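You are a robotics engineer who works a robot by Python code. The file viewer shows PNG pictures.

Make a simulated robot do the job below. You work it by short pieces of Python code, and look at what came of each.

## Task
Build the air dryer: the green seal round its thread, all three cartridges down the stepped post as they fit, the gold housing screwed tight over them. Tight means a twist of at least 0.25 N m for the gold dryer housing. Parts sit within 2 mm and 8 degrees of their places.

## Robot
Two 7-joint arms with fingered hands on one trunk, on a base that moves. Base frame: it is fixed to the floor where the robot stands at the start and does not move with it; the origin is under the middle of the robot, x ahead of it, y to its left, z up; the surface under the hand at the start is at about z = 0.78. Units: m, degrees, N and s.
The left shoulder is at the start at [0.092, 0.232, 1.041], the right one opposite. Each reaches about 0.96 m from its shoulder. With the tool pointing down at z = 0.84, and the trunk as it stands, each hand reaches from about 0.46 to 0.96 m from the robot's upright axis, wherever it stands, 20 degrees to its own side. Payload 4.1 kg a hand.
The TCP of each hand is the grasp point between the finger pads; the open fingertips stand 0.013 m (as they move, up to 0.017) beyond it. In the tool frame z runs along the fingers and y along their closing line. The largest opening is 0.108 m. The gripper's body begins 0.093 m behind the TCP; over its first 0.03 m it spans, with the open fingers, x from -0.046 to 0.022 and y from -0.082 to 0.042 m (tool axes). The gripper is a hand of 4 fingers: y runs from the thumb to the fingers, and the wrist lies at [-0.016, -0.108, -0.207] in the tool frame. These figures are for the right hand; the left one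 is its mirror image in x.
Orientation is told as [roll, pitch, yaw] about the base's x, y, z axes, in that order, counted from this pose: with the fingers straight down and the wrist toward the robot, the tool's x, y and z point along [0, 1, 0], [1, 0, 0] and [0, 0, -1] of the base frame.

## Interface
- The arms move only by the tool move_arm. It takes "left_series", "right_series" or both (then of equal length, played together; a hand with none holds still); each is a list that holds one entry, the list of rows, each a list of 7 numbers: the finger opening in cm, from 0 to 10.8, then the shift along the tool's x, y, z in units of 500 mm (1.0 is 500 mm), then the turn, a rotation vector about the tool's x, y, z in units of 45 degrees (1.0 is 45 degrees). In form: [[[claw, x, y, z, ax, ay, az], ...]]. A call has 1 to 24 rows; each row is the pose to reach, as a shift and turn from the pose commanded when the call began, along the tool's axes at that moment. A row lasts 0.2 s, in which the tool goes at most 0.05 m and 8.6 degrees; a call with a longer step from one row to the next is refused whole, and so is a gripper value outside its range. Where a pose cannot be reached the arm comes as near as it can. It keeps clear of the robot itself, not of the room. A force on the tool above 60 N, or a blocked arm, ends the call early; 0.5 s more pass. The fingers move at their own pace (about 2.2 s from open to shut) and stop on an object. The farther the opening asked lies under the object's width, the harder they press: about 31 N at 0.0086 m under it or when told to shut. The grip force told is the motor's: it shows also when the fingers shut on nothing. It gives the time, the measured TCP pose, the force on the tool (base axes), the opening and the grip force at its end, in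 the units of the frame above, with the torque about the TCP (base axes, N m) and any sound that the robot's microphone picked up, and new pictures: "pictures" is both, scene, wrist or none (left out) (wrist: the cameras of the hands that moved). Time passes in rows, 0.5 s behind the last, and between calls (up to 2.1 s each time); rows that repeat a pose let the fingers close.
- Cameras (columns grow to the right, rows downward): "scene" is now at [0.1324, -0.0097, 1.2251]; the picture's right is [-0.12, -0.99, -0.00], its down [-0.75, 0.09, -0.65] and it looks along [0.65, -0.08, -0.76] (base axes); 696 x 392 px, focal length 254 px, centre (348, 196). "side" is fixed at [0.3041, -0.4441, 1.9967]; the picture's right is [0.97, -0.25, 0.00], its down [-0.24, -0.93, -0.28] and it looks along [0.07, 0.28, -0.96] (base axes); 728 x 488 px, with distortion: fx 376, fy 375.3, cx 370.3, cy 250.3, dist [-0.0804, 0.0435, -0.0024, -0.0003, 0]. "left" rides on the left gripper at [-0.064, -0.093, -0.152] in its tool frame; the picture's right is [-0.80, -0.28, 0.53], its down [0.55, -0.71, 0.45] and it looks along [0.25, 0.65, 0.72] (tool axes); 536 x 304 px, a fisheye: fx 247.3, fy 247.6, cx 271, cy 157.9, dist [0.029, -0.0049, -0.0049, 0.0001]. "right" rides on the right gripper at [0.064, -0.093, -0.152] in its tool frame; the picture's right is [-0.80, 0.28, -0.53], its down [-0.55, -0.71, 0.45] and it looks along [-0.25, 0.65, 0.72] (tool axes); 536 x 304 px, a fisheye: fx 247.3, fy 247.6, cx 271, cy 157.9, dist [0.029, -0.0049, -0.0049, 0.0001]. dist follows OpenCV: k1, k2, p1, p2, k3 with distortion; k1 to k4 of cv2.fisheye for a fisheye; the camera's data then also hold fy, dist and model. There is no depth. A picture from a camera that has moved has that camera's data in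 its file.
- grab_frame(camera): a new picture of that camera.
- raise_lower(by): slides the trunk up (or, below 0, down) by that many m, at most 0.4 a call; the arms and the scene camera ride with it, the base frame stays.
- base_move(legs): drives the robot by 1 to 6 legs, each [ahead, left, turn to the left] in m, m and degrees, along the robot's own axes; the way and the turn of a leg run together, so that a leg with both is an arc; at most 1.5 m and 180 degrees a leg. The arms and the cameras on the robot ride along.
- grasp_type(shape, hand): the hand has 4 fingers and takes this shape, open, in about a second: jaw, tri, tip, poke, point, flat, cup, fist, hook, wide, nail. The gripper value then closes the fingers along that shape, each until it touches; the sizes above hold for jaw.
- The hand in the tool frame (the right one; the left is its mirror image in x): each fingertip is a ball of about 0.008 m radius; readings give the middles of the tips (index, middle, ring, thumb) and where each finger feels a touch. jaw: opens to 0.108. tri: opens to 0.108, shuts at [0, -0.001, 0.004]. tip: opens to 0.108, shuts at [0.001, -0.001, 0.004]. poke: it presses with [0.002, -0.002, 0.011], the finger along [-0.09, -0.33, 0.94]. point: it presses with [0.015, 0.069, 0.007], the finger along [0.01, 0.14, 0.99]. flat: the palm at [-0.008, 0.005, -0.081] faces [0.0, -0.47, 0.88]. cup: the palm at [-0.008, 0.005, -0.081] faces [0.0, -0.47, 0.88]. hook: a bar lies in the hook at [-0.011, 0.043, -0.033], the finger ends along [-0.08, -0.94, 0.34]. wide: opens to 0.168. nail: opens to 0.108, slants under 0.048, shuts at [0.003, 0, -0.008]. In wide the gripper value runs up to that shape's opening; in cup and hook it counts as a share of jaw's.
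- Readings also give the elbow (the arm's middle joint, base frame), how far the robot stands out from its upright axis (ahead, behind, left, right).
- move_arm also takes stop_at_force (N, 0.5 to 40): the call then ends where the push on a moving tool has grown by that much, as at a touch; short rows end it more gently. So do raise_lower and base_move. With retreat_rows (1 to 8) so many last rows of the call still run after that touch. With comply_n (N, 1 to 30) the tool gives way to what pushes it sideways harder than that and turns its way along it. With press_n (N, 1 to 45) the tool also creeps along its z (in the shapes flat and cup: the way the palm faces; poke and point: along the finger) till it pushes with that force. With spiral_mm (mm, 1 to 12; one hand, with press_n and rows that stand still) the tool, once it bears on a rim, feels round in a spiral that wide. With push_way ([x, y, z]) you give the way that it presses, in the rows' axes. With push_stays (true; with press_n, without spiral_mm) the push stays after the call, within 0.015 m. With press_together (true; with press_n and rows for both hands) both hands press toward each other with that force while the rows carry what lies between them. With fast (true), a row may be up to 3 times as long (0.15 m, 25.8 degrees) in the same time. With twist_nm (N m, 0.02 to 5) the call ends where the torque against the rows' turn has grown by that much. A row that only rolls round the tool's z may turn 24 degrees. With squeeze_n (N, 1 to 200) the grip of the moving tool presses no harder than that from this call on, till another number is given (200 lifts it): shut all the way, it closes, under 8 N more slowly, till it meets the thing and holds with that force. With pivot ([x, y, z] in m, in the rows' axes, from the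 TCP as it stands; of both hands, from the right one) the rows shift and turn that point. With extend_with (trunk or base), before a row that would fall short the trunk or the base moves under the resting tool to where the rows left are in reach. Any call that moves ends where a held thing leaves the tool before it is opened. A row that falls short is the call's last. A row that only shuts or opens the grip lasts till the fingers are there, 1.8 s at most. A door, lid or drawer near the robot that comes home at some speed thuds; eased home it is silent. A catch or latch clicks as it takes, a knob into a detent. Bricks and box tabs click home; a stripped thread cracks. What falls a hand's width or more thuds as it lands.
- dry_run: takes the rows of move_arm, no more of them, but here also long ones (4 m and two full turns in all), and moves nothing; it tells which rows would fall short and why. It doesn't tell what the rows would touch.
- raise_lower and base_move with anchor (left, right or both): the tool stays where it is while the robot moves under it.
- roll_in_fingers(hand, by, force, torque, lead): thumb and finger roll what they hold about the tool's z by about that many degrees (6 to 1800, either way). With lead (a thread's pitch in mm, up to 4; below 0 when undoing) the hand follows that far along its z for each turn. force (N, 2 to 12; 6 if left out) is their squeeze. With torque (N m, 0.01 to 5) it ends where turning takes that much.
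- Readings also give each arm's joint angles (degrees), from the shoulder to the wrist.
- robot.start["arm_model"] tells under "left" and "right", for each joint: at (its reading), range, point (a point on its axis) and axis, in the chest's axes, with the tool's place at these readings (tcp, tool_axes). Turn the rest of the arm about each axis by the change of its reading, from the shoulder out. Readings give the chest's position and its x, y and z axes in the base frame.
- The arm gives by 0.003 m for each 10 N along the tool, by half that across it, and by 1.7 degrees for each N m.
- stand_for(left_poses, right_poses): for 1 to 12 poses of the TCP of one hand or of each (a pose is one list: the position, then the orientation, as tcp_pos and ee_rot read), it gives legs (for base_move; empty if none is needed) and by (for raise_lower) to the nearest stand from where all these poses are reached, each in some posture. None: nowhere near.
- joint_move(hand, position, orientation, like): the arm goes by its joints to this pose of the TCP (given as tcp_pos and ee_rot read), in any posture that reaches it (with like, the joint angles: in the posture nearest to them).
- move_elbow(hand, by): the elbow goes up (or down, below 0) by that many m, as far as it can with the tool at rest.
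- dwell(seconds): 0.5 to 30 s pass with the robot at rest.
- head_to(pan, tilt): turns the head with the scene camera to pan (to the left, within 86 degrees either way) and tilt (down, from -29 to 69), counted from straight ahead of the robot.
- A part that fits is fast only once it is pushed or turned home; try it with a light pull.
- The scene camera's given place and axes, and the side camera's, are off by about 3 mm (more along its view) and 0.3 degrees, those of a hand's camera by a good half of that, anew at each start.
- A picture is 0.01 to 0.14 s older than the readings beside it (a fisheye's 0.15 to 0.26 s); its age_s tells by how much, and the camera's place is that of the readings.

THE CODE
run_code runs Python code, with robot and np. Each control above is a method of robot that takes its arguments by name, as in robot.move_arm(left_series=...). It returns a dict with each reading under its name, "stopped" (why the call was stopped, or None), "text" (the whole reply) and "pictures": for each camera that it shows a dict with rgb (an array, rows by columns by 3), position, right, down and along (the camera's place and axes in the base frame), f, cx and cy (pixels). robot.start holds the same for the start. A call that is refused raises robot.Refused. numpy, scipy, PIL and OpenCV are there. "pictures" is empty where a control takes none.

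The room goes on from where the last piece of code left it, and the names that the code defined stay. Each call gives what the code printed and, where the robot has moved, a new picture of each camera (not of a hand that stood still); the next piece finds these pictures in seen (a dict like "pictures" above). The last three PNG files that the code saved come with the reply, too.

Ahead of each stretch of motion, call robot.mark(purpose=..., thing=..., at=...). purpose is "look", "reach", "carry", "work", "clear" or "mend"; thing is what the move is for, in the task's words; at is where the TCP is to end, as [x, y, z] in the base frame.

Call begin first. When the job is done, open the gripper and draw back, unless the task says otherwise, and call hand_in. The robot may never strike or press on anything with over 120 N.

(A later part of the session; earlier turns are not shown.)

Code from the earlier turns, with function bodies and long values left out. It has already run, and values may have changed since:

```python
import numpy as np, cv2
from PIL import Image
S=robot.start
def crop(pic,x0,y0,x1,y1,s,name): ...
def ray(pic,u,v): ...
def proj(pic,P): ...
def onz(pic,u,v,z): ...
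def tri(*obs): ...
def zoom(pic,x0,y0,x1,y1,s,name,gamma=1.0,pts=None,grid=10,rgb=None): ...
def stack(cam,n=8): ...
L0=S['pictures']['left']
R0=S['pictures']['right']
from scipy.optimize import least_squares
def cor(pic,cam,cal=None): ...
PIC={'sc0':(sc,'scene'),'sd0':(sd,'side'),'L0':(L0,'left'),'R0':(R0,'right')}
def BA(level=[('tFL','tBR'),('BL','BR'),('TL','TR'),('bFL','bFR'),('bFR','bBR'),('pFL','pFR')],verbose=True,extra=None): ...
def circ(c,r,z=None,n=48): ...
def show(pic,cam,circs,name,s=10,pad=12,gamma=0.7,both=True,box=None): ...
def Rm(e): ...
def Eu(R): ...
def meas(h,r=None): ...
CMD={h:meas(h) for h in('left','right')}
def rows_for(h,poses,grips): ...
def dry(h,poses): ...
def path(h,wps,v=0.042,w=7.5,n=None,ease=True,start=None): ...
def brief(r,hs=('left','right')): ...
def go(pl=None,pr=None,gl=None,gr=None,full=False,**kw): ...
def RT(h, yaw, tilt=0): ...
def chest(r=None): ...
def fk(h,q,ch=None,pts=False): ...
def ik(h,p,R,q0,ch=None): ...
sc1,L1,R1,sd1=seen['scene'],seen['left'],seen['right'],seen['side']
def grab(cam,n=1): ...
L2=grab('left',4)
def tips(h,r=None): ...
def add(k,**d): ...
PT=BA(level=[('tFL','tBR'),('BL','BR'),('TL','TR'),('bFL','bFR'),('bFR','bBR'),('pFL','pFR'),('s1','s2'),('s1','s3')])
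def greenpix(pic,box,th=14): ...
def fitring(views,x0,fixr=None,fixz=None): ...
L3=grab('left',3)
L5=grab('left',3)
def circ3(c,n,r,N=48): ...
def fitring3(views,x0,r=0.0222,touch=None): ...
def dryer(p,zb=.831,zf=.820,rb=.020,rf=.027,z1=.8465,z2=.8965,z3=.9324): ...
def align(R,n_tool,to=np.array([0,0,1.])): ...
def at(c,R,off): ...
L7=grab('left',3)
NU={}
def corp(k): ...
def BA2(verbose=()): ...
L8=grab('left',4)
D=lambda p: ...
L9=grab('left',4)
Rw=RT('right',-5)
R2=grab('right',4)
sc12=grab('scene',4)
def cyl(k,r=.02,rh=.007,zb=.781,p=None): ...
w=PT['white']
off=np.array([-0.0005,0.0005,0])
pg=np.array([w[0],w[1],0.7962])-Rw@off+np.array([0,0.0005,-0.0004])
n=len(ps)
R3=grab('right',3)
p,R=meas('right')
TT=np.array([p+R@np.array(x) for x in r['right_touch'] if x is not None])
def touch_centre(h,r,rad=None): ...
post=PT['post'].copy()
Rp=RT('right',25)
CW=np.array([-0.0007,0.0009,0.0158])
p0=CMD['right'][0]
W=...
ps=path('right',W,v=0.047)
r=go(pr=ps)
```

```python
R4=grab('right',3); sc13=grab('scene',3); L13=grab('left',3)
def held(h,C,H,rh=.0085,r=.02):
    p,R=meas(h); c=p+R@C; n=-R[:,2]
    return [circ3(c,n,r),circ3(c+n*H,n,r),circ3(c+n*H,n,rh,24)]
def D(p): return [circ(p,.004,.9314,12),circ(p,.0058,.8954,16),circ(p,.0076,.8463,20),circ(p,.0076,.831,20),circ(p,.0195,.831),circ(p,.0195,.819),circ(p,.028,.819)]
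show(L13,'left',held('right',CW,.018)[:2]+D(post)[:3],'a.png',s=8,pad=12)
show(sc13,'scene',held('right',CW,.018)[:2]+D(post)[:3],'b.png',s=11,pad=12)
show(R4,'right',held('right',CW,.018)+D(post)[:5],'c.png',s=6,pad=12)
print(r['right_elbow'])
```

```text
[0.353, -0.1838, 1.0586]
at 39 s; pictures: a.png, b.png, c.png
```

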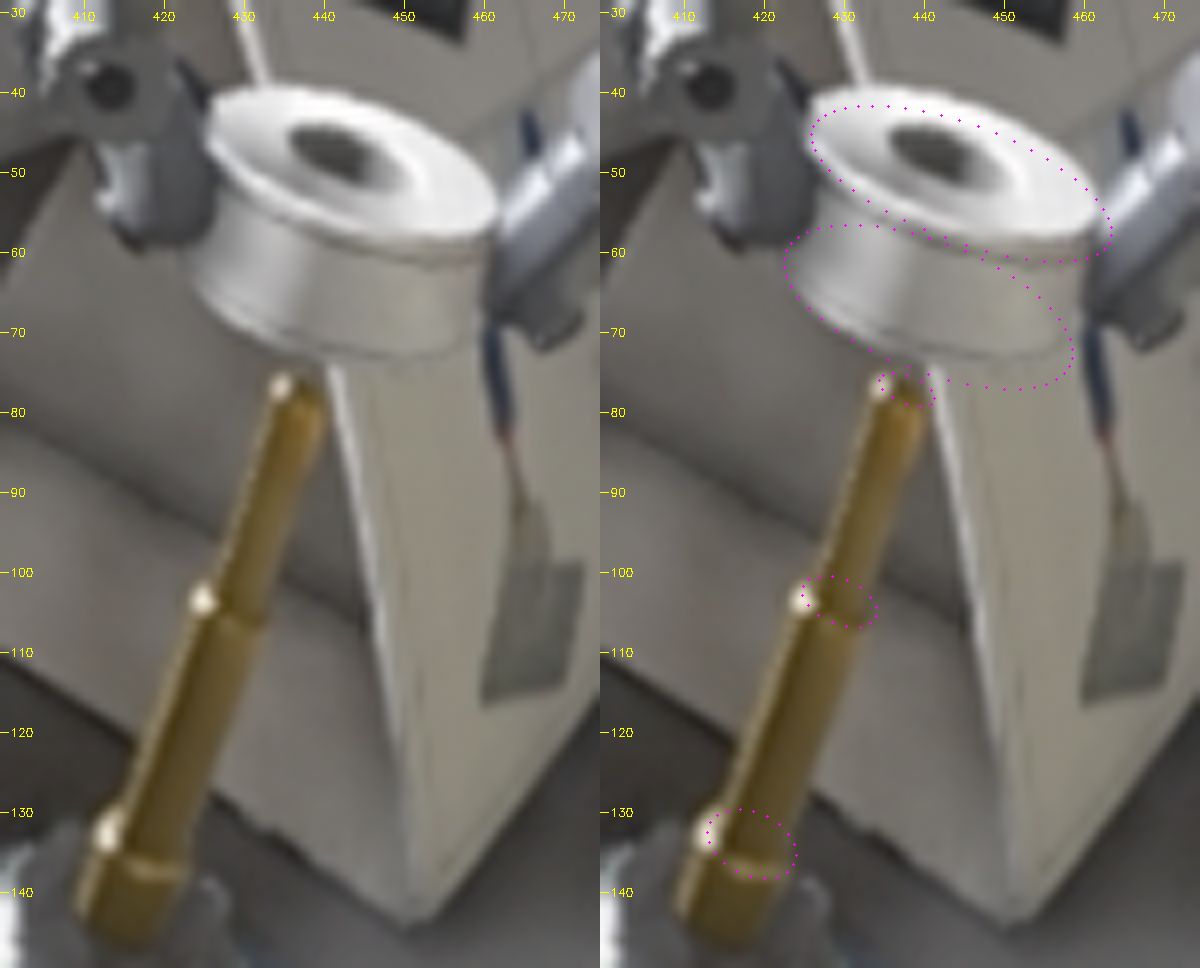

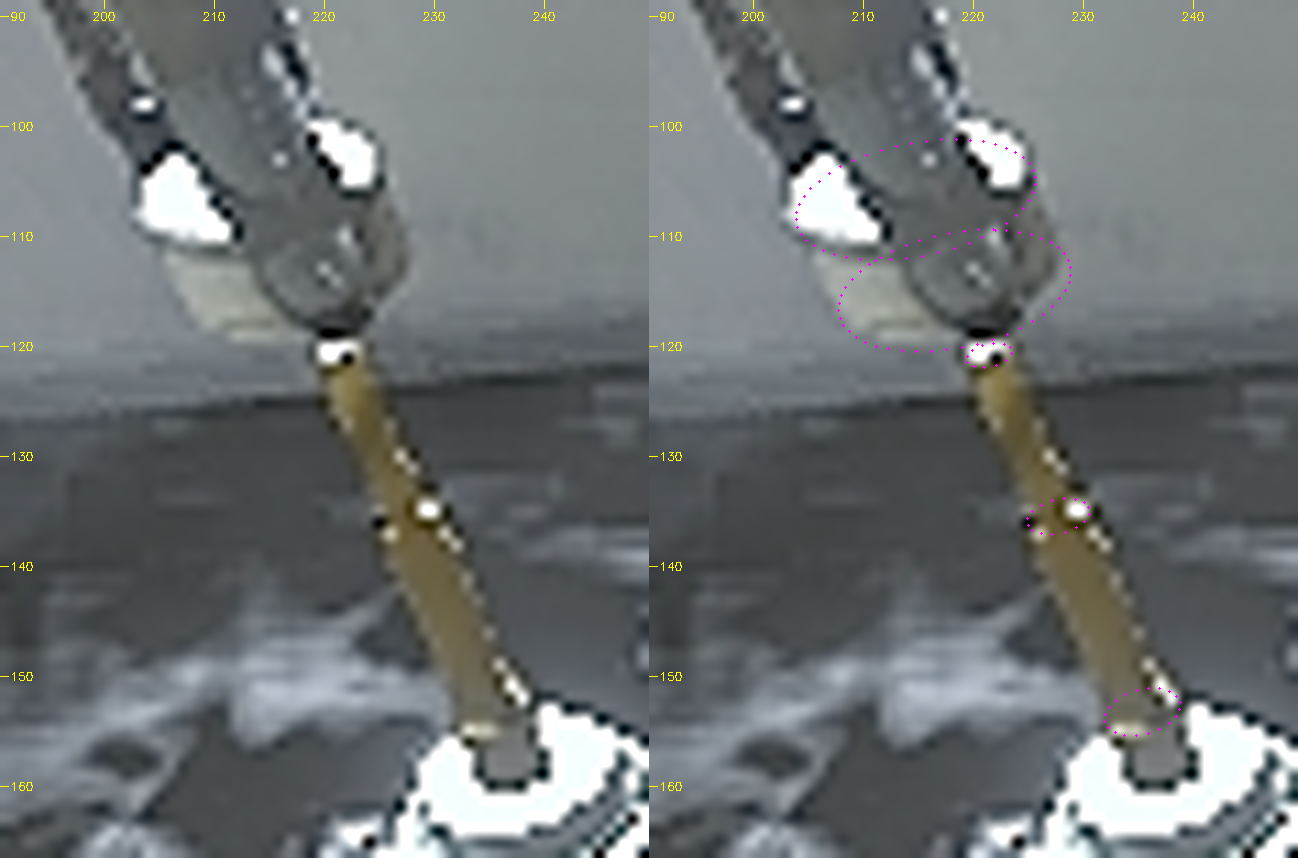

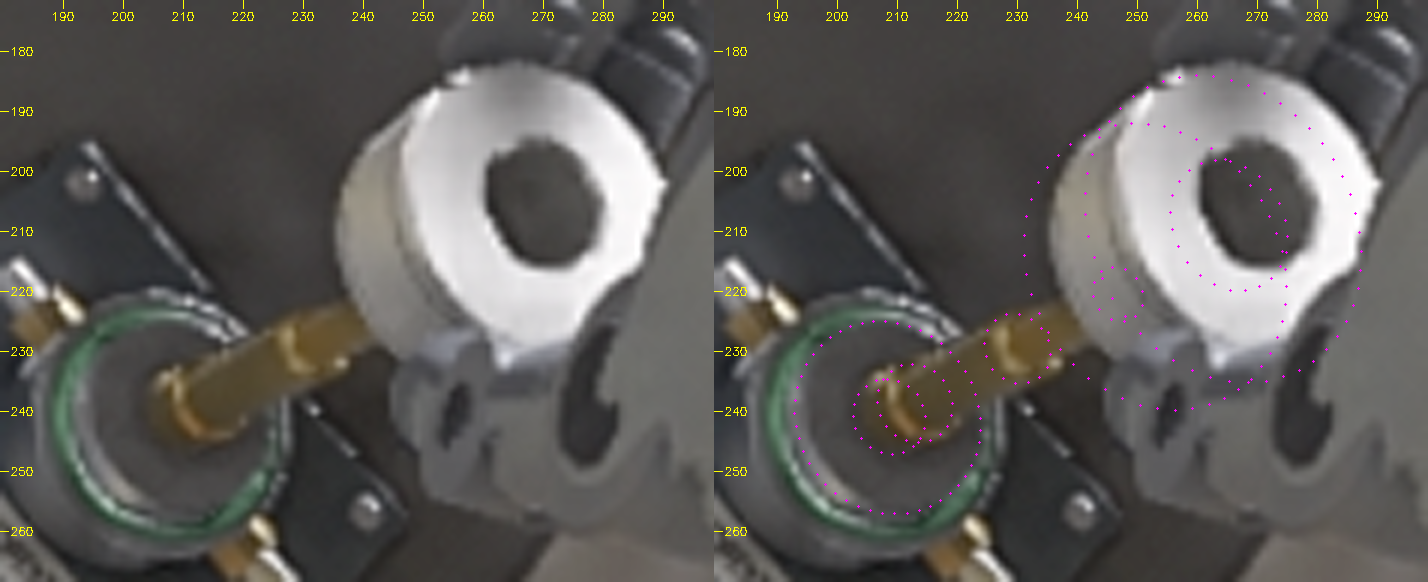

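```python
def cit(pic,p,e):
    R=Rm(e); M=np.stack([pic['right'],pic['down'],pic['along']],1); return R.T@(pic['position']-np.array(p)),(R.T@M)[:,2]
for n,pic,p,e in[('R0',R0,S['right_tcp_pos'],S['right_ee_rot']),('R1',R1,[0.476,-0.3143,1.0705],[0,.1,.1]),('R2',R2,[0.5067,-0.6295,0.8508],[0.1,0.1,-4.9]),('R3',R3,[0.5033,-0.6278,0.7968],[0.2,0.1,-4.9]),('R4',R4,r['right_tcp_pos'],r['right_ee_rot']),
 ('L0',L0,S['left_tcp_pos'],S['left_ee_rot']),('L2',L2,[0.4402,0.4175,0.8464],[-30.2,-0.2,3.0]),('L3',L3,[0.4367,0.4158,0.8008],[-30.2,-0.2,3.0]),('L5',L5,[0.4364,0.4141,0.8243],[-30.2,-0.2,3.0]),('L7',L7,[0.4794,0.2036,0.8568],[-32.2,-6.7,3.2]),('L8',L8,[0.4789,0.202,0.8438],[-32.2,-6.7,3.2]),('L9',L9,[0.4785,0.2032,0.8369],[-32.2,-6.7,3.2]),('L13',L13,r['left_tcp_pos'],r['left_ee_rot'])]:
    print(n,*cit(pic,p,e))
print(CMD['right'][0], fk('right',r['right_joint angles'])[0])
print(seen['right']['position'],R4['position'],robot.grab_frame(camera='right')['pictures']['right']['position'])
```

```text
R0 [ 0.064  -0.0926 -0.1508] [-0.2482  0.6502  0.7181]
R1 [ 0.0634 -0.0921 -0.152 ] [-0.2464  0.6516  0.7174]
R2 [ 0.0651 -0.0932 -0.1524] [-0.2466  0.6508  0.7181]
R3 [ 0.0646 -0.0935 -0.1516] [-0.2486  0.6509  0.7173]
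R4 [ 0.0625 -0.0902 -0.1524] [-0.2489  0.6489  0.7189]
L0 [-0.0652 -0.0922 -0.1505] [0.2514 0.6497 0.7174]
L2 [-0.0664 -0.0942 -0.1531] [0.25   0.6471 0.7202]
L3 [-0.0671 -0.0931 -0.1515] [0.2516 0.6479 0.7189]
L5 [-0.0655 -0.0924 -0.1531] [0.2495 0.6481 0.7195]
L7 [-0.0657 -0.0942 -0.1517] [0.2497 0.6507 0.717 ]
L8 [-0.0655 -0.0923 -0.1513] [0.2491 0.6504 0.7175]
L9 [-0.0642 -0.0924 -0.1521] [0.2474 0.652  0.7167]
L13 [-0.0658 -0.0937 -0.1524] [0.2497 0.6508 0.717 ]
[0.4818 0.2016 0.9608] [0.4784 0.2028 0.9641]
[0.3733 0.2198 1.1133] [0.3733 0.2198 1.1133] [0.3733 0.2198 1.1133]
at 39 s; pictures: none, as the robot has not moved
```

```python
PT['s4']=PT['s2']+PT['s3']-PT['s1']
K=['s1','s2','s3','s4','pFL','pFR','post','sh2','sh1','boss']
zoom(R4,140,175,300,304,8,'a.png',0.6,pts=proj(cor(R4,'right'),[PT[k] for k in K]))
zoom(L13,350,30,470,215,6,'b.png',0.6,pts=proj(cor(L13,'left'),[PT[k] for k in K]))
zoom(R4,50,30,250,175,6,'c.png',0.6,pts=proj(cor(R4,'right'),[PT[k] for k in('house','pin','bFL','bFR','bBR')]))
for pic,c in((R4,'right'),(L13,'left')): print(dict(zip(K,proj(cor(pic,c),[PT[k] for k in K]).round(1).tolist())))
```

```text
{'s1': [155.4, 231.1], 's2': [207.6, 290.5], 's3': [192.3, 202.7], 's4': [239.4, 257.3], 'pFL': [145.9, 230.2], 'pFR': [207.3, 299.7], 'post': [246.9, 220.5], 'sh2': [230.1, 229.7], 'sh1': [213.1, 238.7], 'boss': [208.8, 240.9]}
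{'s1': [402.7, 197.3], 's2': [441.8, 158.5], 's3': [367.4, 165.5], 's4': [409.0, 133.1], 'pFL': [402.7, 206.8], 'pFR': [448.0, 160.1], 'post': [437.9, 77.3], 'sh2': [429.5, 103.7], 'sh1': [418.5, 134.0], 'boss': [415.3, 142.2]}
at 39 s; pictures: a.png, b.png, c.png
```

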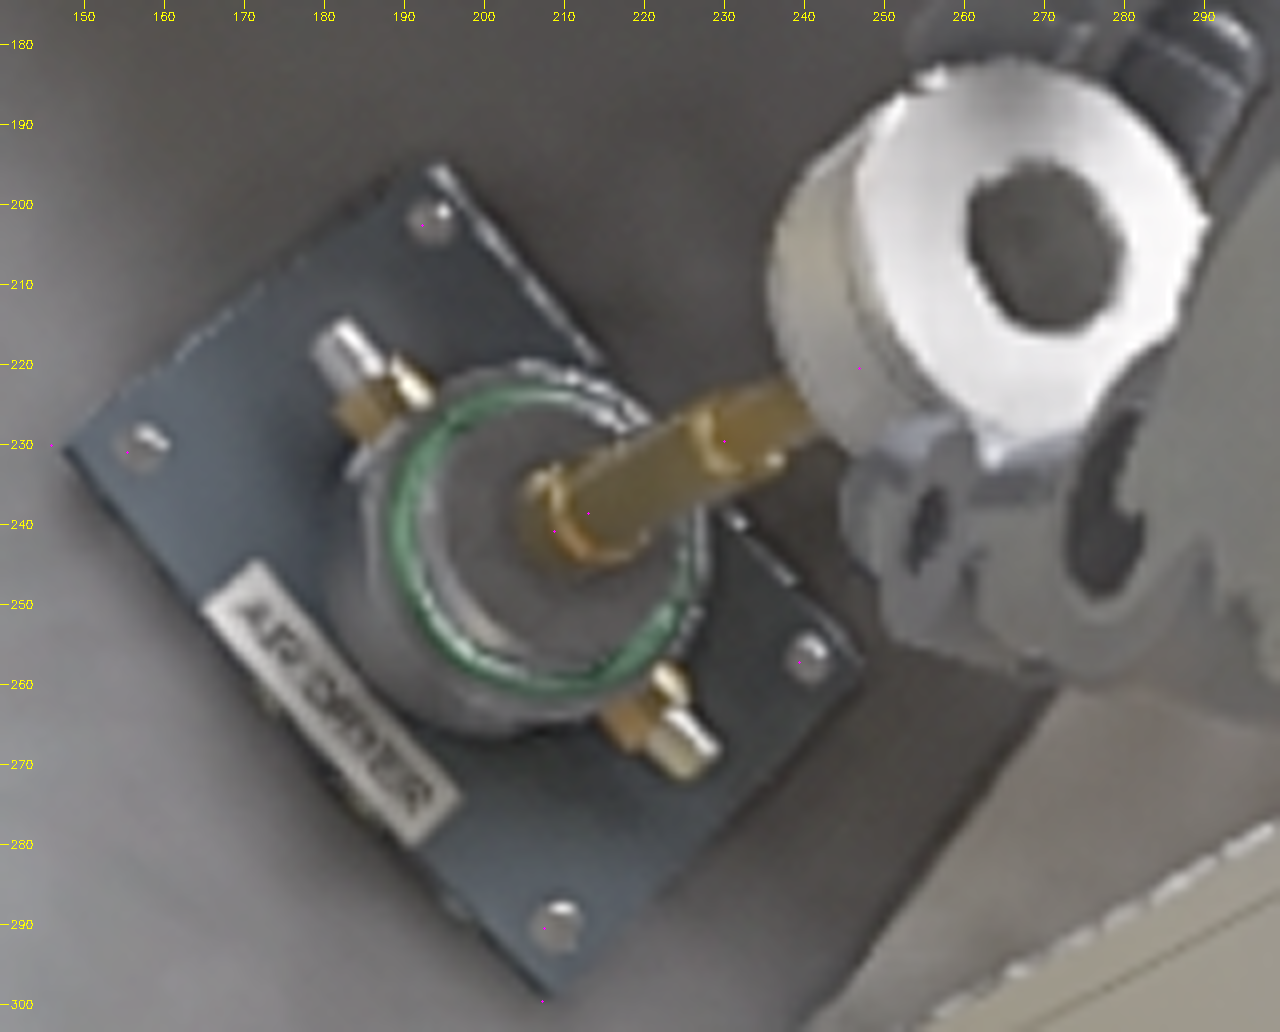

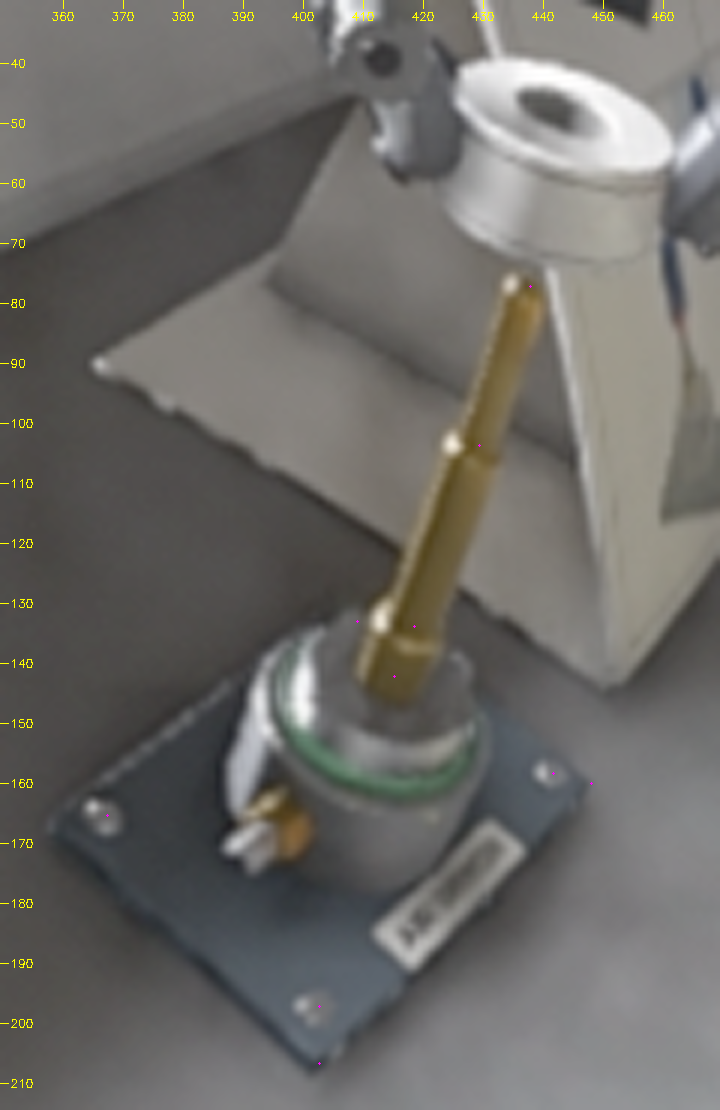

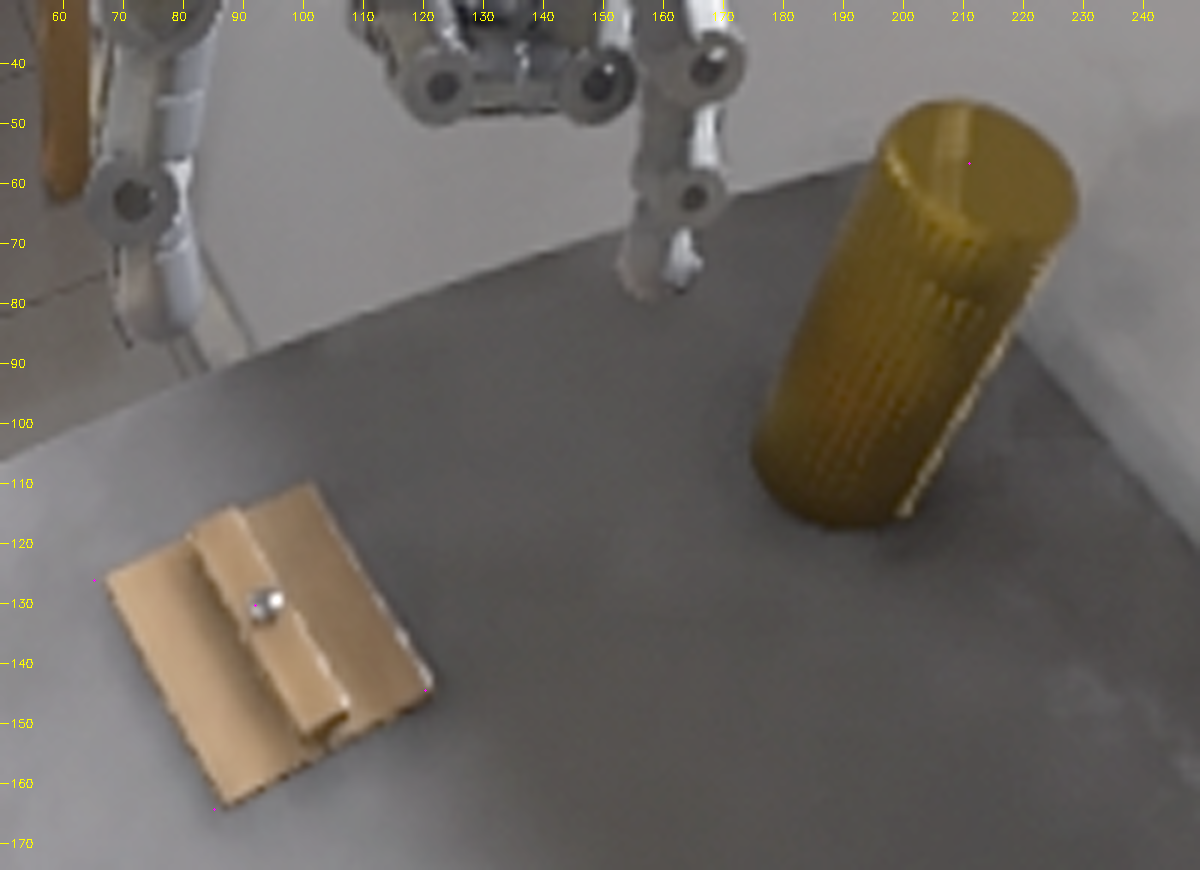

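```python
PIC.update({'R4':(R4,'right'),'L13':(L13,'left'),'sc13':(sc13,'scene')})
add('R4',s1=(157.3,230.3),s2=(209.3,290.1),s3=(193.6,201.9),s4=(240.6,256.5),pFL=(147.7,230),pFR=(208.6,299.2),sh2=(231.7,228.7),sh1=(214.6,238),house=(212.3,57.8),pin=(94,129.8),bFL=(67,125.6),bFR=(87,164),bBR=(122,144),wh=(270.1,205.2))
add('L13',s1=(401.7,197.3),s2=(441,158.3),s3=(366.7,165.5),post=(436.7,77.3),sh2=(428.4,103.8),sh1=(417.6,134.2),pFL=(402,206.8),pFR=(447.3,160),wh=(443,48.7))
add('L7',s4=(311.8,207.8))
add('sc13',post=(221.2,120.7),wh=(214,105.6))
PT.pop('wh',None)
BA2(['post','sh2','sh1','boss','wh','house','white','orange','black'])
print(NU['R4'][:3]*1000,NU['L13'][:3]*1000)
p,R=meas('right'); print('wh - post',PT['wh']-PT['post'],' in tool',R.T@(PT['wh']-p))
```

```text
scene [-2.3844  3.1996 -6.8645] [-0.1726  0.0486  0.0784]
side [0.3138 0.364  0.7388] [-0.0561  0.1592  0.1701]
left [ 0.2993 -2.8876  1.274 ] [-0.1178  0.0622  0.2067]
right [-0.0161 -0.9501  0.7623] [-0.1034  0.08    0.0992]
post [0.4846 0.2012 0.9314] {'sc0': 0.8, 'sd0': 0.6, 'L2': 0.4, 'L1': 0.2, 'sc2': 0.5, 'L7': 0.8, 'L5': 0.6, 'L3': 0.2, 'L13': 0.2, 'sc13': 0.2}
sh2 [0.4845 0.2012 0.8953] {'L7': 0.0, 'L2': 0.3, 'L5': 0.3, 'L3': 0.4, 'R4': 0.2, 'L13': 0.1}
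sh1 [0.4845 0.2012 0.8462] {'L7': 0.2, 'L2': 0.5, 'L5': 0.4, 'L3': 0.2, 'R4': 0.1, 'L13': 0.1}
boss [0.4846 0.2012 0.8309] {'L7': 1.2, 'L2': 0.4, 'L5': 0.4, 'L3': 0.4}
wh [0.486  0.2025 0.9653] {'R4': 0.2, 'L13': 0.2, 'sc13': 0.3}
house [0.6087 0.401  0.8997] {'sc0': 0.1, 'sd0': 0.5, 'L2': 0.3, 'sc2': 0.5, 'L3': 0.2, 'R4': 0.8}
white [ 0.504  -0.6287  0.7994] {'sc0': 0.4, 'sd0': 0.1, 'R1': 0.4, 'R2': 0.3}
orange [ 0.4709 -0.5473  0.8281] {'sc0': 0.4, 'sd0': 0.2, 'R2': 0.1}
black [ 0.5727 -0.3896  0.8088] {'sc0': 0.6, 'R0': 0.2, 'sd0': 0.0, 'R1': 0.0, 'R2': 0.1}
[-0.2705  0.1866 -0.2152] [ 0.1712 -0.0339 -0.218 ]
wh - post [0.0014 0.0013 0.0339]  in tool [-0.0016  0.0038 -0.0043]
at 39 s; pictures: none, as the robot has not moved
```

```python
from scipy.ndimage import map_coordinates, gaussian_filter
def edges(pic,q,C,center_uv,sign,chan=None,rng=4,mask=None):
    """subpixel edge points near the projected curve C; sign=-1: brighter inside"""
    im=pic['rgb'].astype(float); g=im.mean(2) if chan is None else chan(im); g=gaussian_filter(g,0.5)
    uv=proj(q,C); t=np.roll(uv,-1,0)-np.roll(uv,1,0); n=np.stack([t[:,1],-t[:,0]],1); n/=np.linalg.norm(n,axis=1)[:,None]
    n*=np.sign(((uv-uv.mean(0))*n).sum(1))[:,None]
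    s=np.arange(-rng,rng+.01,.2); out=[]
    for a,b in zip(uv,n):
        v=map_coordinates(g,[a[1]+s*b[1],a[0]+s*b[0]],order=3); d=np.gradient(v,s)*sign; i=np.argmax(d)
        e=a+s[i]*b
        if d[i]>10 and 0<i<len(s)-1 and (mask is None or mask(e)): out.append(e)
    return np.array(out)
def fitdisc(sets,c0,n0=(0,0)):
    def f(x):
        o=[]; n=np.array([x[3],x[4],1]); n=n/np.linalg.norm(n)
        for q,E,r,dz in sets:
            pp=proj(q,circ3(x[:3]-n*dz,n,r if r else x[5],900)); o+=list(np.sqrt(((E[:,None]-pp[None])**2).sum(2).min(1)))
        return np.array(o+[(x[5]-.0195)*300])
    s=least_squares(f,list(c0)+list(n0)+[.0195],x_scale=[.001,.001,.001,.05,.05,.001],loss='soft_l1',f_scale=0.4); return s.x,np.median(abs(s.fun))
qL,qR=corp('L13'),corp('R4'); c=PT['wh']
E1=edges(L13,qL,circ(c,.0195),None,-1,rng=3)
E2=edges(R4,qR,circ(c,.0195),None,-1,rng=2.5,mask=lambda e:e[1]<222 and not(e[0]>285 and e[1]>203))
E3=edges(R4,qR,circ(c,.0085),None,1,rng=2.5)
x,e=fitdisc([(qL,E1,None,0),(qR,E2,None,0),(qR,E3,.0085,0)],c); print(x,e,np.degrees(x[3:5]))
n=np.array([x[3],x[4],1]);n/=np.linalg.norm(n)
show(L13,'left',[circ3(x[:3],n,x[5]),circ3(x[:3]-n*.018,n,x[5])],'a.png',s=12,pad=8)
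a=zoom(L13,415,30,470,80,12,None,0.7,pts=E1);b=zoom(R4,235,180,295,230,12,None,0.7,pts=np.concatenate([E2,E3]));Image.fromarray(np.concatenate([a,b],1)).save('b.png')
print('bottom - post',x[:3]-n*.018-PT['post'])
```

```text
[0.4859 0.2024 0.9656 0.0029 0.0635 0.0192] 0.3276485739790516 [0.1659 3.639 ]
bottom - post [0.0013 0.0001 0.0163]
at 39 s; pictures: a.png, b.png
```

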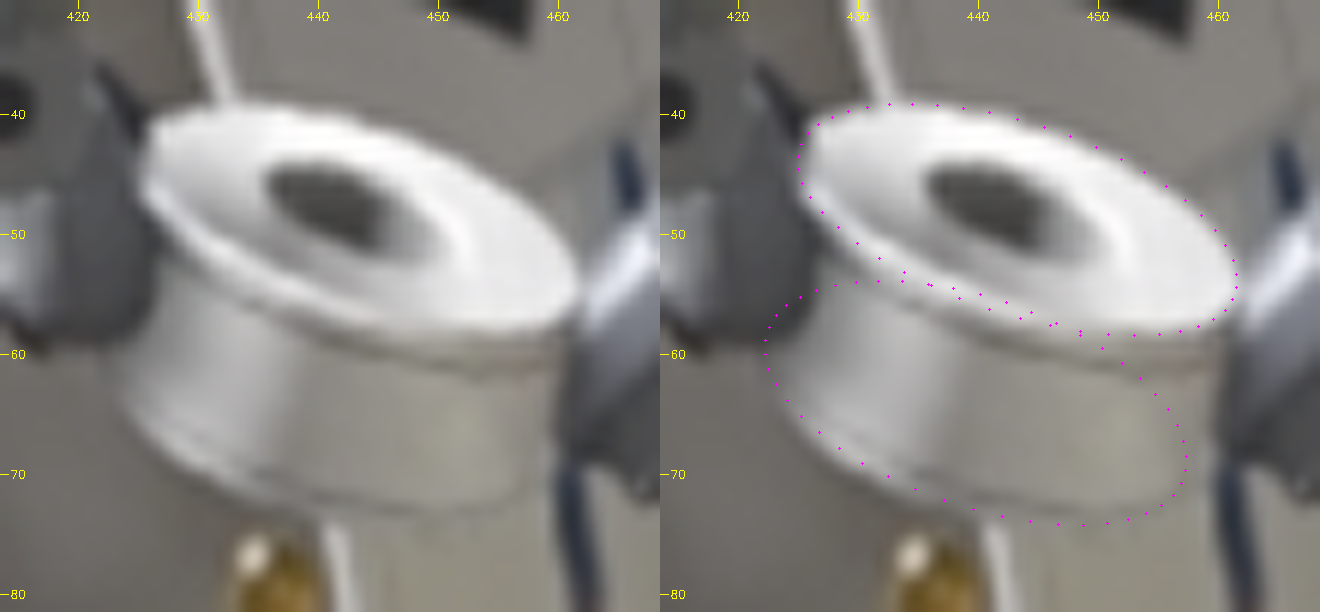

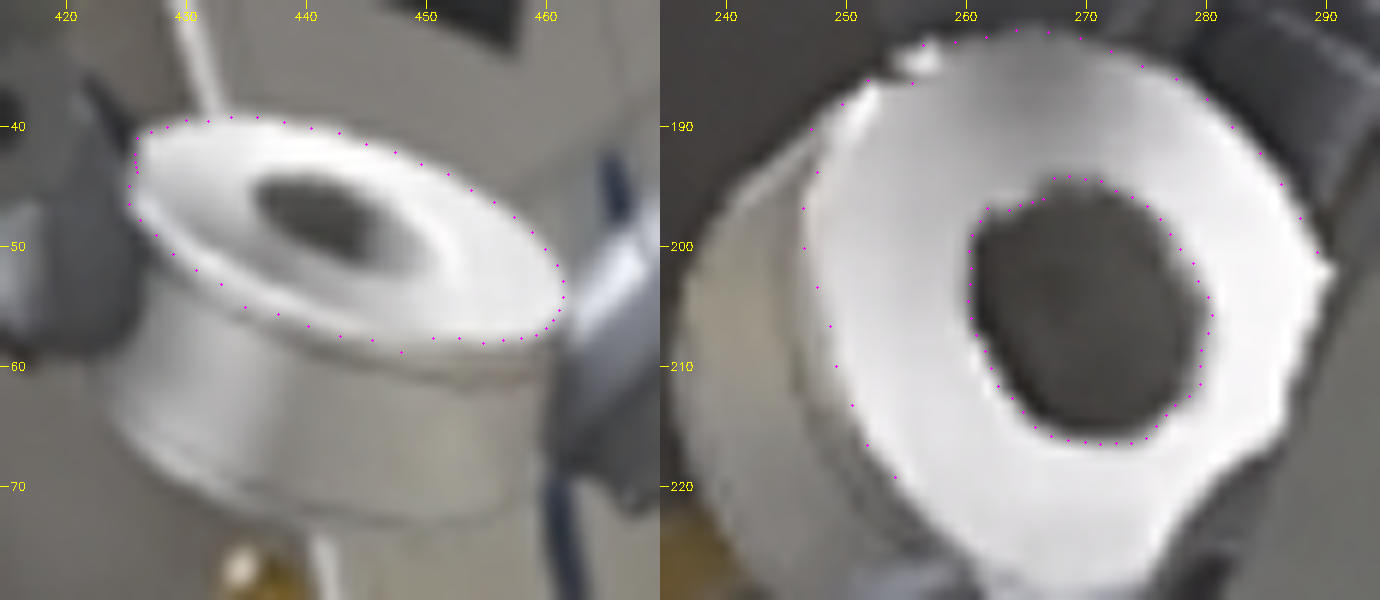

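```python
p0,Rc=CMD['right']
cm=x[:3]-n*0.009
piv=Rc.T@(cm-np.array([0.0,0.0,0.0])-meas('right')[0]); print(piv)
Rn=align(Rc,Rc.T@(np.array([0.015,0.035,1])/np.linalg.norm([0.015,0.035,1])))
piv=np.array([-0.001,0.001,0.006])
c0=p0+Rc@piv+np.array([PT['post'][0]-cm[0],PT['post'][1]-cm[1],0])
zb0=(x[:3]-n*.018)[2]
dz=[0.004,0.012,0.024,0.038,0.052,0.066,0.08,0.092,0.1,0.106,0.111,0.115,0.119]
ps=[at(c0-[0,0,d],Rn,piv) for d in dz]
print(Eu(Rn),dry('right',ps))
robot.mark(purpose='carry',thing='white cartridge',at=list(map(float,ps[-1][0])))
r=go(pr=ps,stop_at_force=4); print(r.get('right_touch'),'bottom z ~',zb0-(0.961-r['right_tcp_pos'][2]))
R5=grab('right',2); L14=grab('left',2)
zoom(L14,370,40,480,190,6,'a.png',0.7); zoom(R5,200,150,330,280,6,'b.png',0.7)
```

```text
[-0.0022  0.0035  0.0044]
[ 1.4539 -1.6255 24.9794] every row is in reach
right fingertips at the last pose, as now bent (base frame): [[0.496, 0.22, 0.84], [0.504, 0.203, 0.839], [0.486, 0.173, 0.913], [0.458, 0.19, 0.839]]
time: 43.9
left_tcp_pos: [0.4715, 0.4115, 0.8972]
left_ee_rot: [-25.2, 0.4, -11.9]
left_force: [-0.2, 0.3, 0.1]
left_moment: [0.0, 0.03, -0.01]
left_width: 0.0829
left_finger_force: 0.1
left_shape: tip
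left_fingertips: [[-0.0001, 0.0498, 0.0036], [0.0087, -0.004, -0.0504], [0.0276, -0.008, -0.0592], [0.0062, -0.0506, 0.0038]]
left_joint angles: [44.2, 95.7, -37.9, 110.5, 111.0, -48.8, 21.3]
left_elbow: [0.05, 0.6069, 1.0834]
right_tcp_pos: [0.4789, 0.2018, 0.8618]
right_ee_rot: [1.3, -1.8, 25.2]
right_force: [1.0, 0.5, -0.1]
right_moment: [0.02, 0.01, 0.0]
right_width: 0.0329
right_finger_force: 14.3
right_shape: tri
right_fingertips: [[0.0105, 0.0225, 0.0046], [-0.0104, 0.0228, 0.0041], [-0.027, -0.0041, -0.0706], [-0.0013, -0.0242, 0.0024]]
right_touch: [[0.0083, 0.0179, 0.0036], [-0.0081, 0.019, 0.0041], -, [-0.0014, -0.0194, 0.003]]
right_joint angles: [82.5, 14.6, -66.1, 100.0, 46.3, -85.6, 73.4]
right_elbow: [0.3498, -0.1976, 0.9863]
right joints allow a turn about the tool's z of: [110.0, -130.0]
trunk travel left (down, up): [-0.524, 0.416]
robot x, y, heading: [-0.1191, 0.002, 0.2]
stands out: [0.667, 0.289, 0.685, 0.304]
chest position: [-0.1164, 0.0023, 1.0168]
chest axes: [[1.0, 0.0019, -0.004], [-0.0019, 1.0, -0.0025], [0.004, 0.0025, 1.0]]
head pan, tilt: [-6.6, 49.1]
stopped in row 11 (right hand): the force on the tool changed by as much as was asked; the commanded pose now lies on the row's line, as far along as the tool got
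[[0.0083, 0.0179, 0.0036], [-0.0081, 0.019, 0.0041], None, [-0.0014, -0.0194, 0.003]] bottom z ~ 0.8484330942040421
at 44 s; pictures: scene, right, side, a.png, b.png
```

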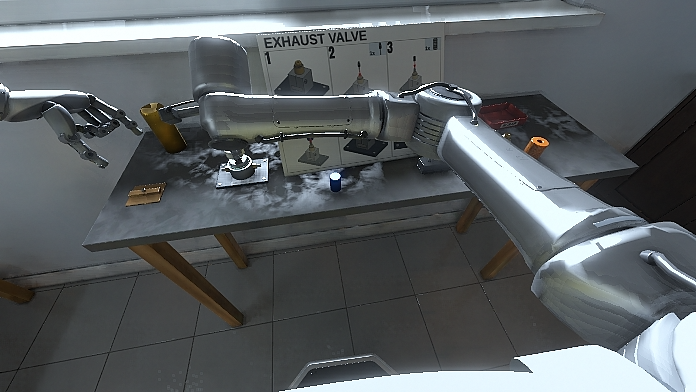

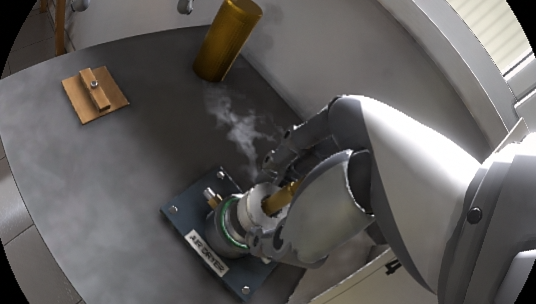

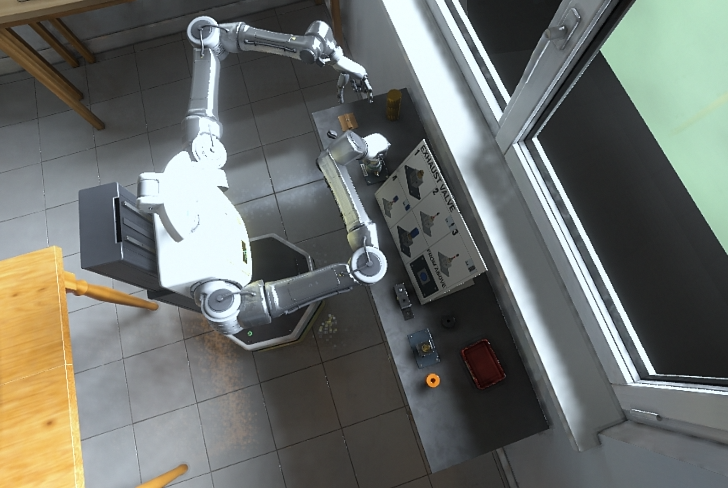

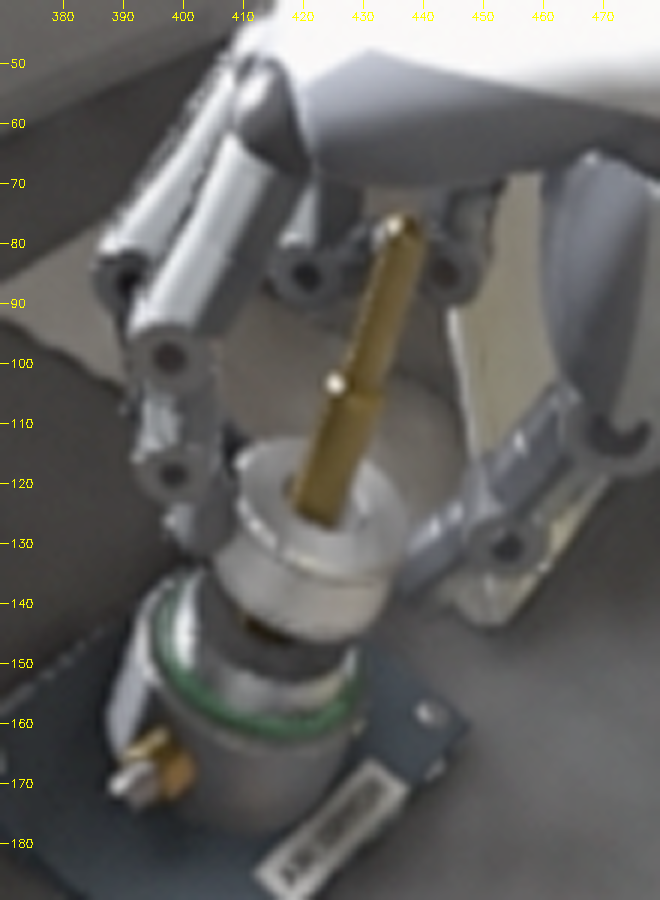

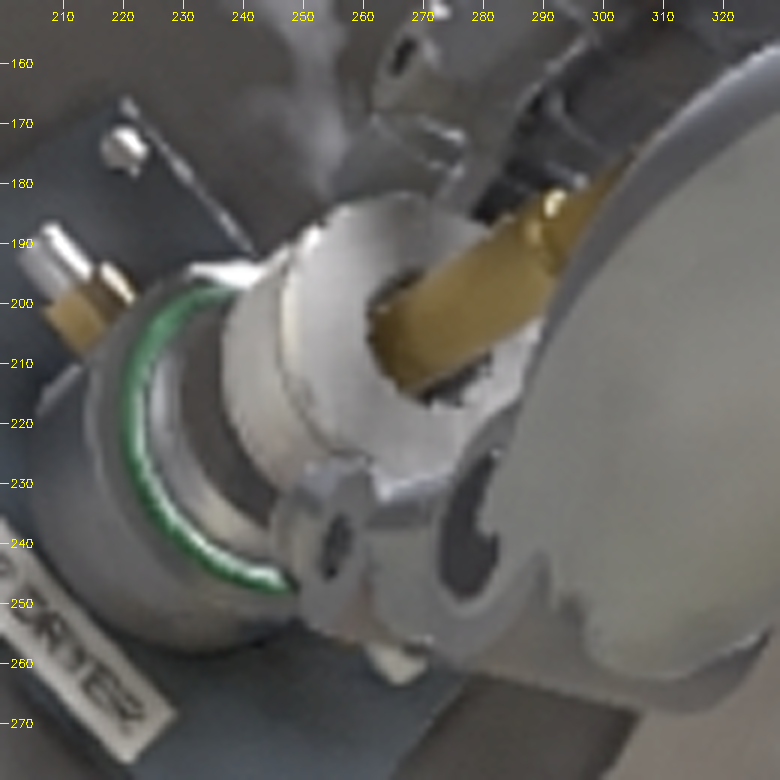

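```python
post=PT['post'].copy()
c=np.array([post[0],post[1],0.8655])
show(L14,'left',[circ(c,.0192),circ(c,.0192,c[2]-.018),circ(c,.0058,n=16),circ(c,.0058,.8953,16),circ(c,.0076,.831,16)],'a.png',s=12,pad=8)
print(proj(qL,[c,c-[0,0,.018],PT['sh2']]),L14['position'],L13['position'])
zoom(L14,395,95,450,160,14,'b.png',0.7,pts=proj(qL,np.concatenate([circ(c,.0192),circ(c,.0192,c[2]-.018),circ(c,.0058,n=16),circ(c,.0058,.8953,16),circ(c,.0076,.831,16)])))
```

```text
[[421.798  122.9339]
 [417.9084 133.3581]
 [428.5251 103.8011]] [0.382  0.4358 1.0638] [0.3818 0.4359 1.064 ]
at 44 s; pictures: a.png, b.png
```

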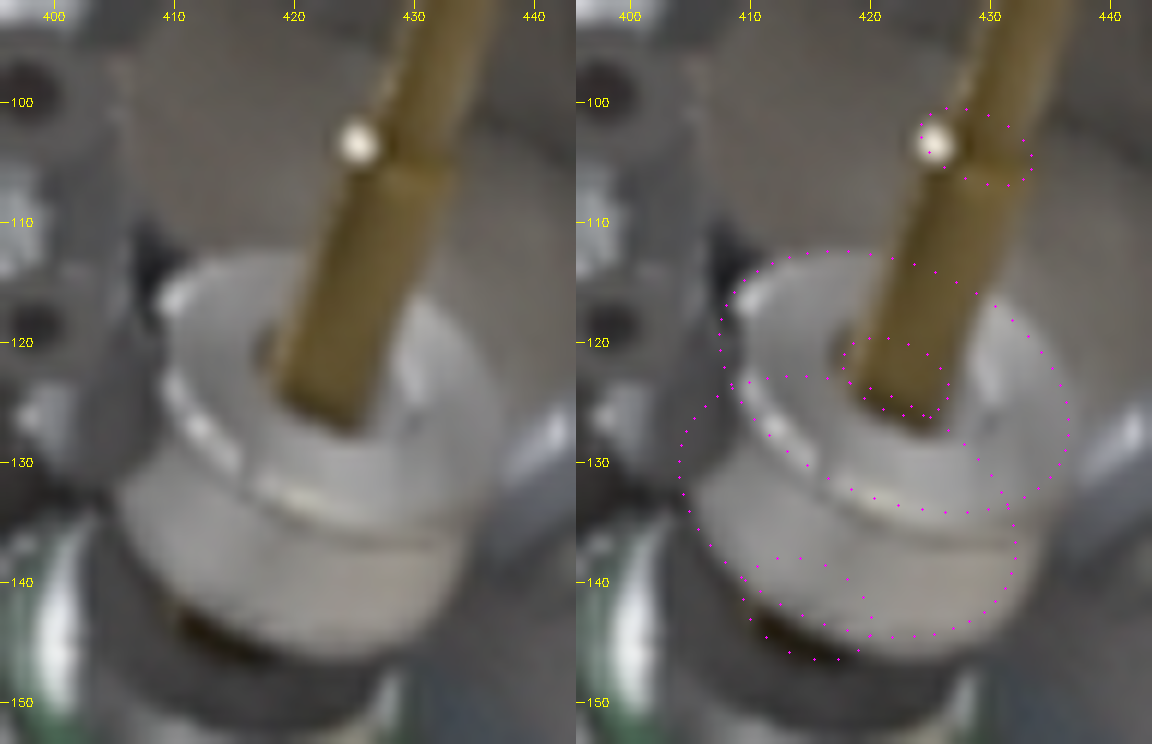

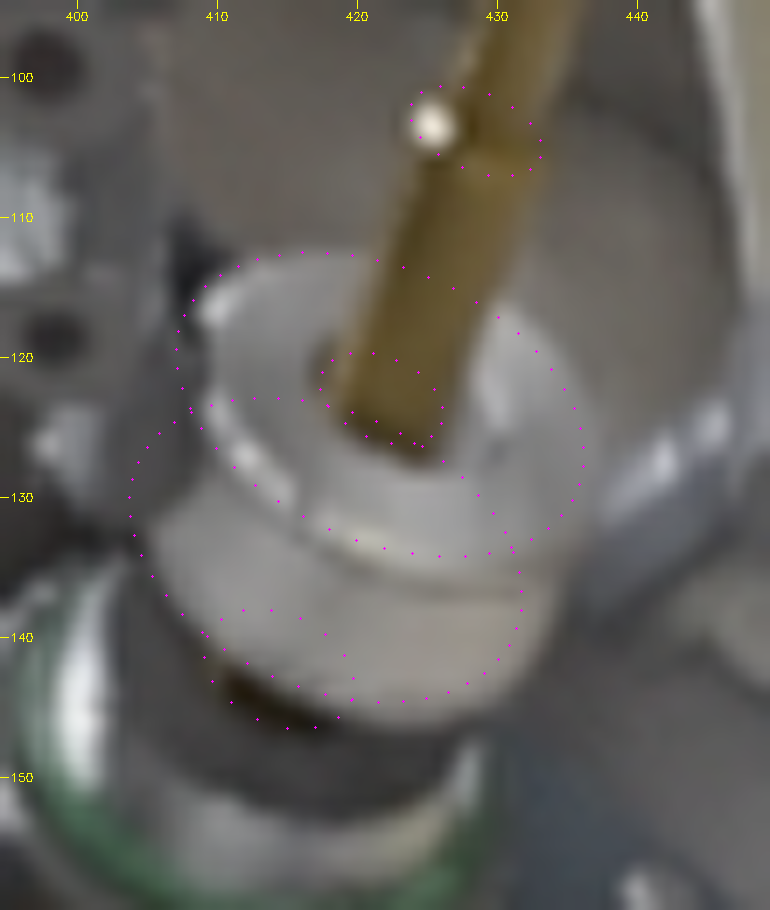

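```python
p0,Rc=CMD['right']
d=np.array([0.0016,-0.0002,0])
ps=[(p0+d+[0,0,-z],Rc) for z in(0,0.002,0.005,0.009,0.013,0.016,0.019)]
robot.mark(purpose='carry',thing='white cartridge',at=list(map(float,ps[-1][0])))
r=go(pr=ps,stop_at_force=4); print(r.get('right_touch'))
R6=grab('right',2); L15=grab('left',2)
zoom(L15,370,40,480,190,6,'a.png',0.7); zoom(R6,200,150,330,280,6,'b.png',0.7)
```

```text
time: 46.3
left_tcp_pos: [0.4714, 0.4114, 0.8973]
left_ee_rot: [-25.2, 0.4, -11.9]
left_force: [0.9, -1.1, 0.1]
left_moment: [-0.02, -0.02, 0.0]
left_width: 0.0829
left_finger_force: 0.1
left_shape: tip
left_fingertips: [[-0.0001, 0.0498, 0.0036], [0.0087, -0.004, -0.0504], [0.0276, -0.008, -0.0592], [0.0062, -0.0506, 0.0038]]
left_joint angles: [44.2, 95.7, -37.9, 110.5, 111.0, -48.8, 21.3]
left_elbow: [0.0489, 0.6055, 1.0852]
right_tcp_pos: [0.4808, 0.1999, 0.8455]
right_ee_rot: [1.3, -1.7, 25.2]
right_force: [1.0, 0.4, 1.1]
right_moment: [-0.04, 0.03, 0.04]
right_width: 0.0328
right_finger_force: 13.6
right_shape: tri
right_fingertips: [[0.0105, 0.0225, 0.0046], [-0.0089, 0.0232, 0.0036], [-0.027, -0.0041, -0.0706], [-0.0013, -0.0242, 0.0024]]
right_touch: [[0.0079, 0.018, 0.0037], [-0.0073, 0.0192, 0.0036], -, [-0.0022, -0.0189, 0.0028]]
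right_joint angles: [81.1, 14.3, -67.2, 99.6, 44.8, -84.6, 73.4]
right_elbow: [0.3475, -0.199, 0.9763]
right joints allow a turn about the tool's z of: [110.0, -130.0]
trunk travel left (down, up): [-0.524, 0.416]
robot x, y, heading: [-0.1191, 0.002, 0.2]
stands out: [0.668, 0.289, 0.685, 0.304]
chest position: [-0.1166, 0.0023, 1.0168]
chest axes: [[1.0, 0.0019, -0.0039], [-0.0019, 1.0, -0.0025], [0.0039, 0.0025, 1.0]]
head pan, tilt: [-6.6, 49.1]
stopped in row 7 (right hand): the force on the tool changed by as much as was asked; the commanded pose now lies on the row's line, as far along as the tool got
[[0.0079, 0.018, 0.0037], [-0.0073, 0.0192, 0.0036], None, [-0.0022, -0.0189, 0.0028]]
at 46 s; pictures: scene, right, side, a.png, b.png
```

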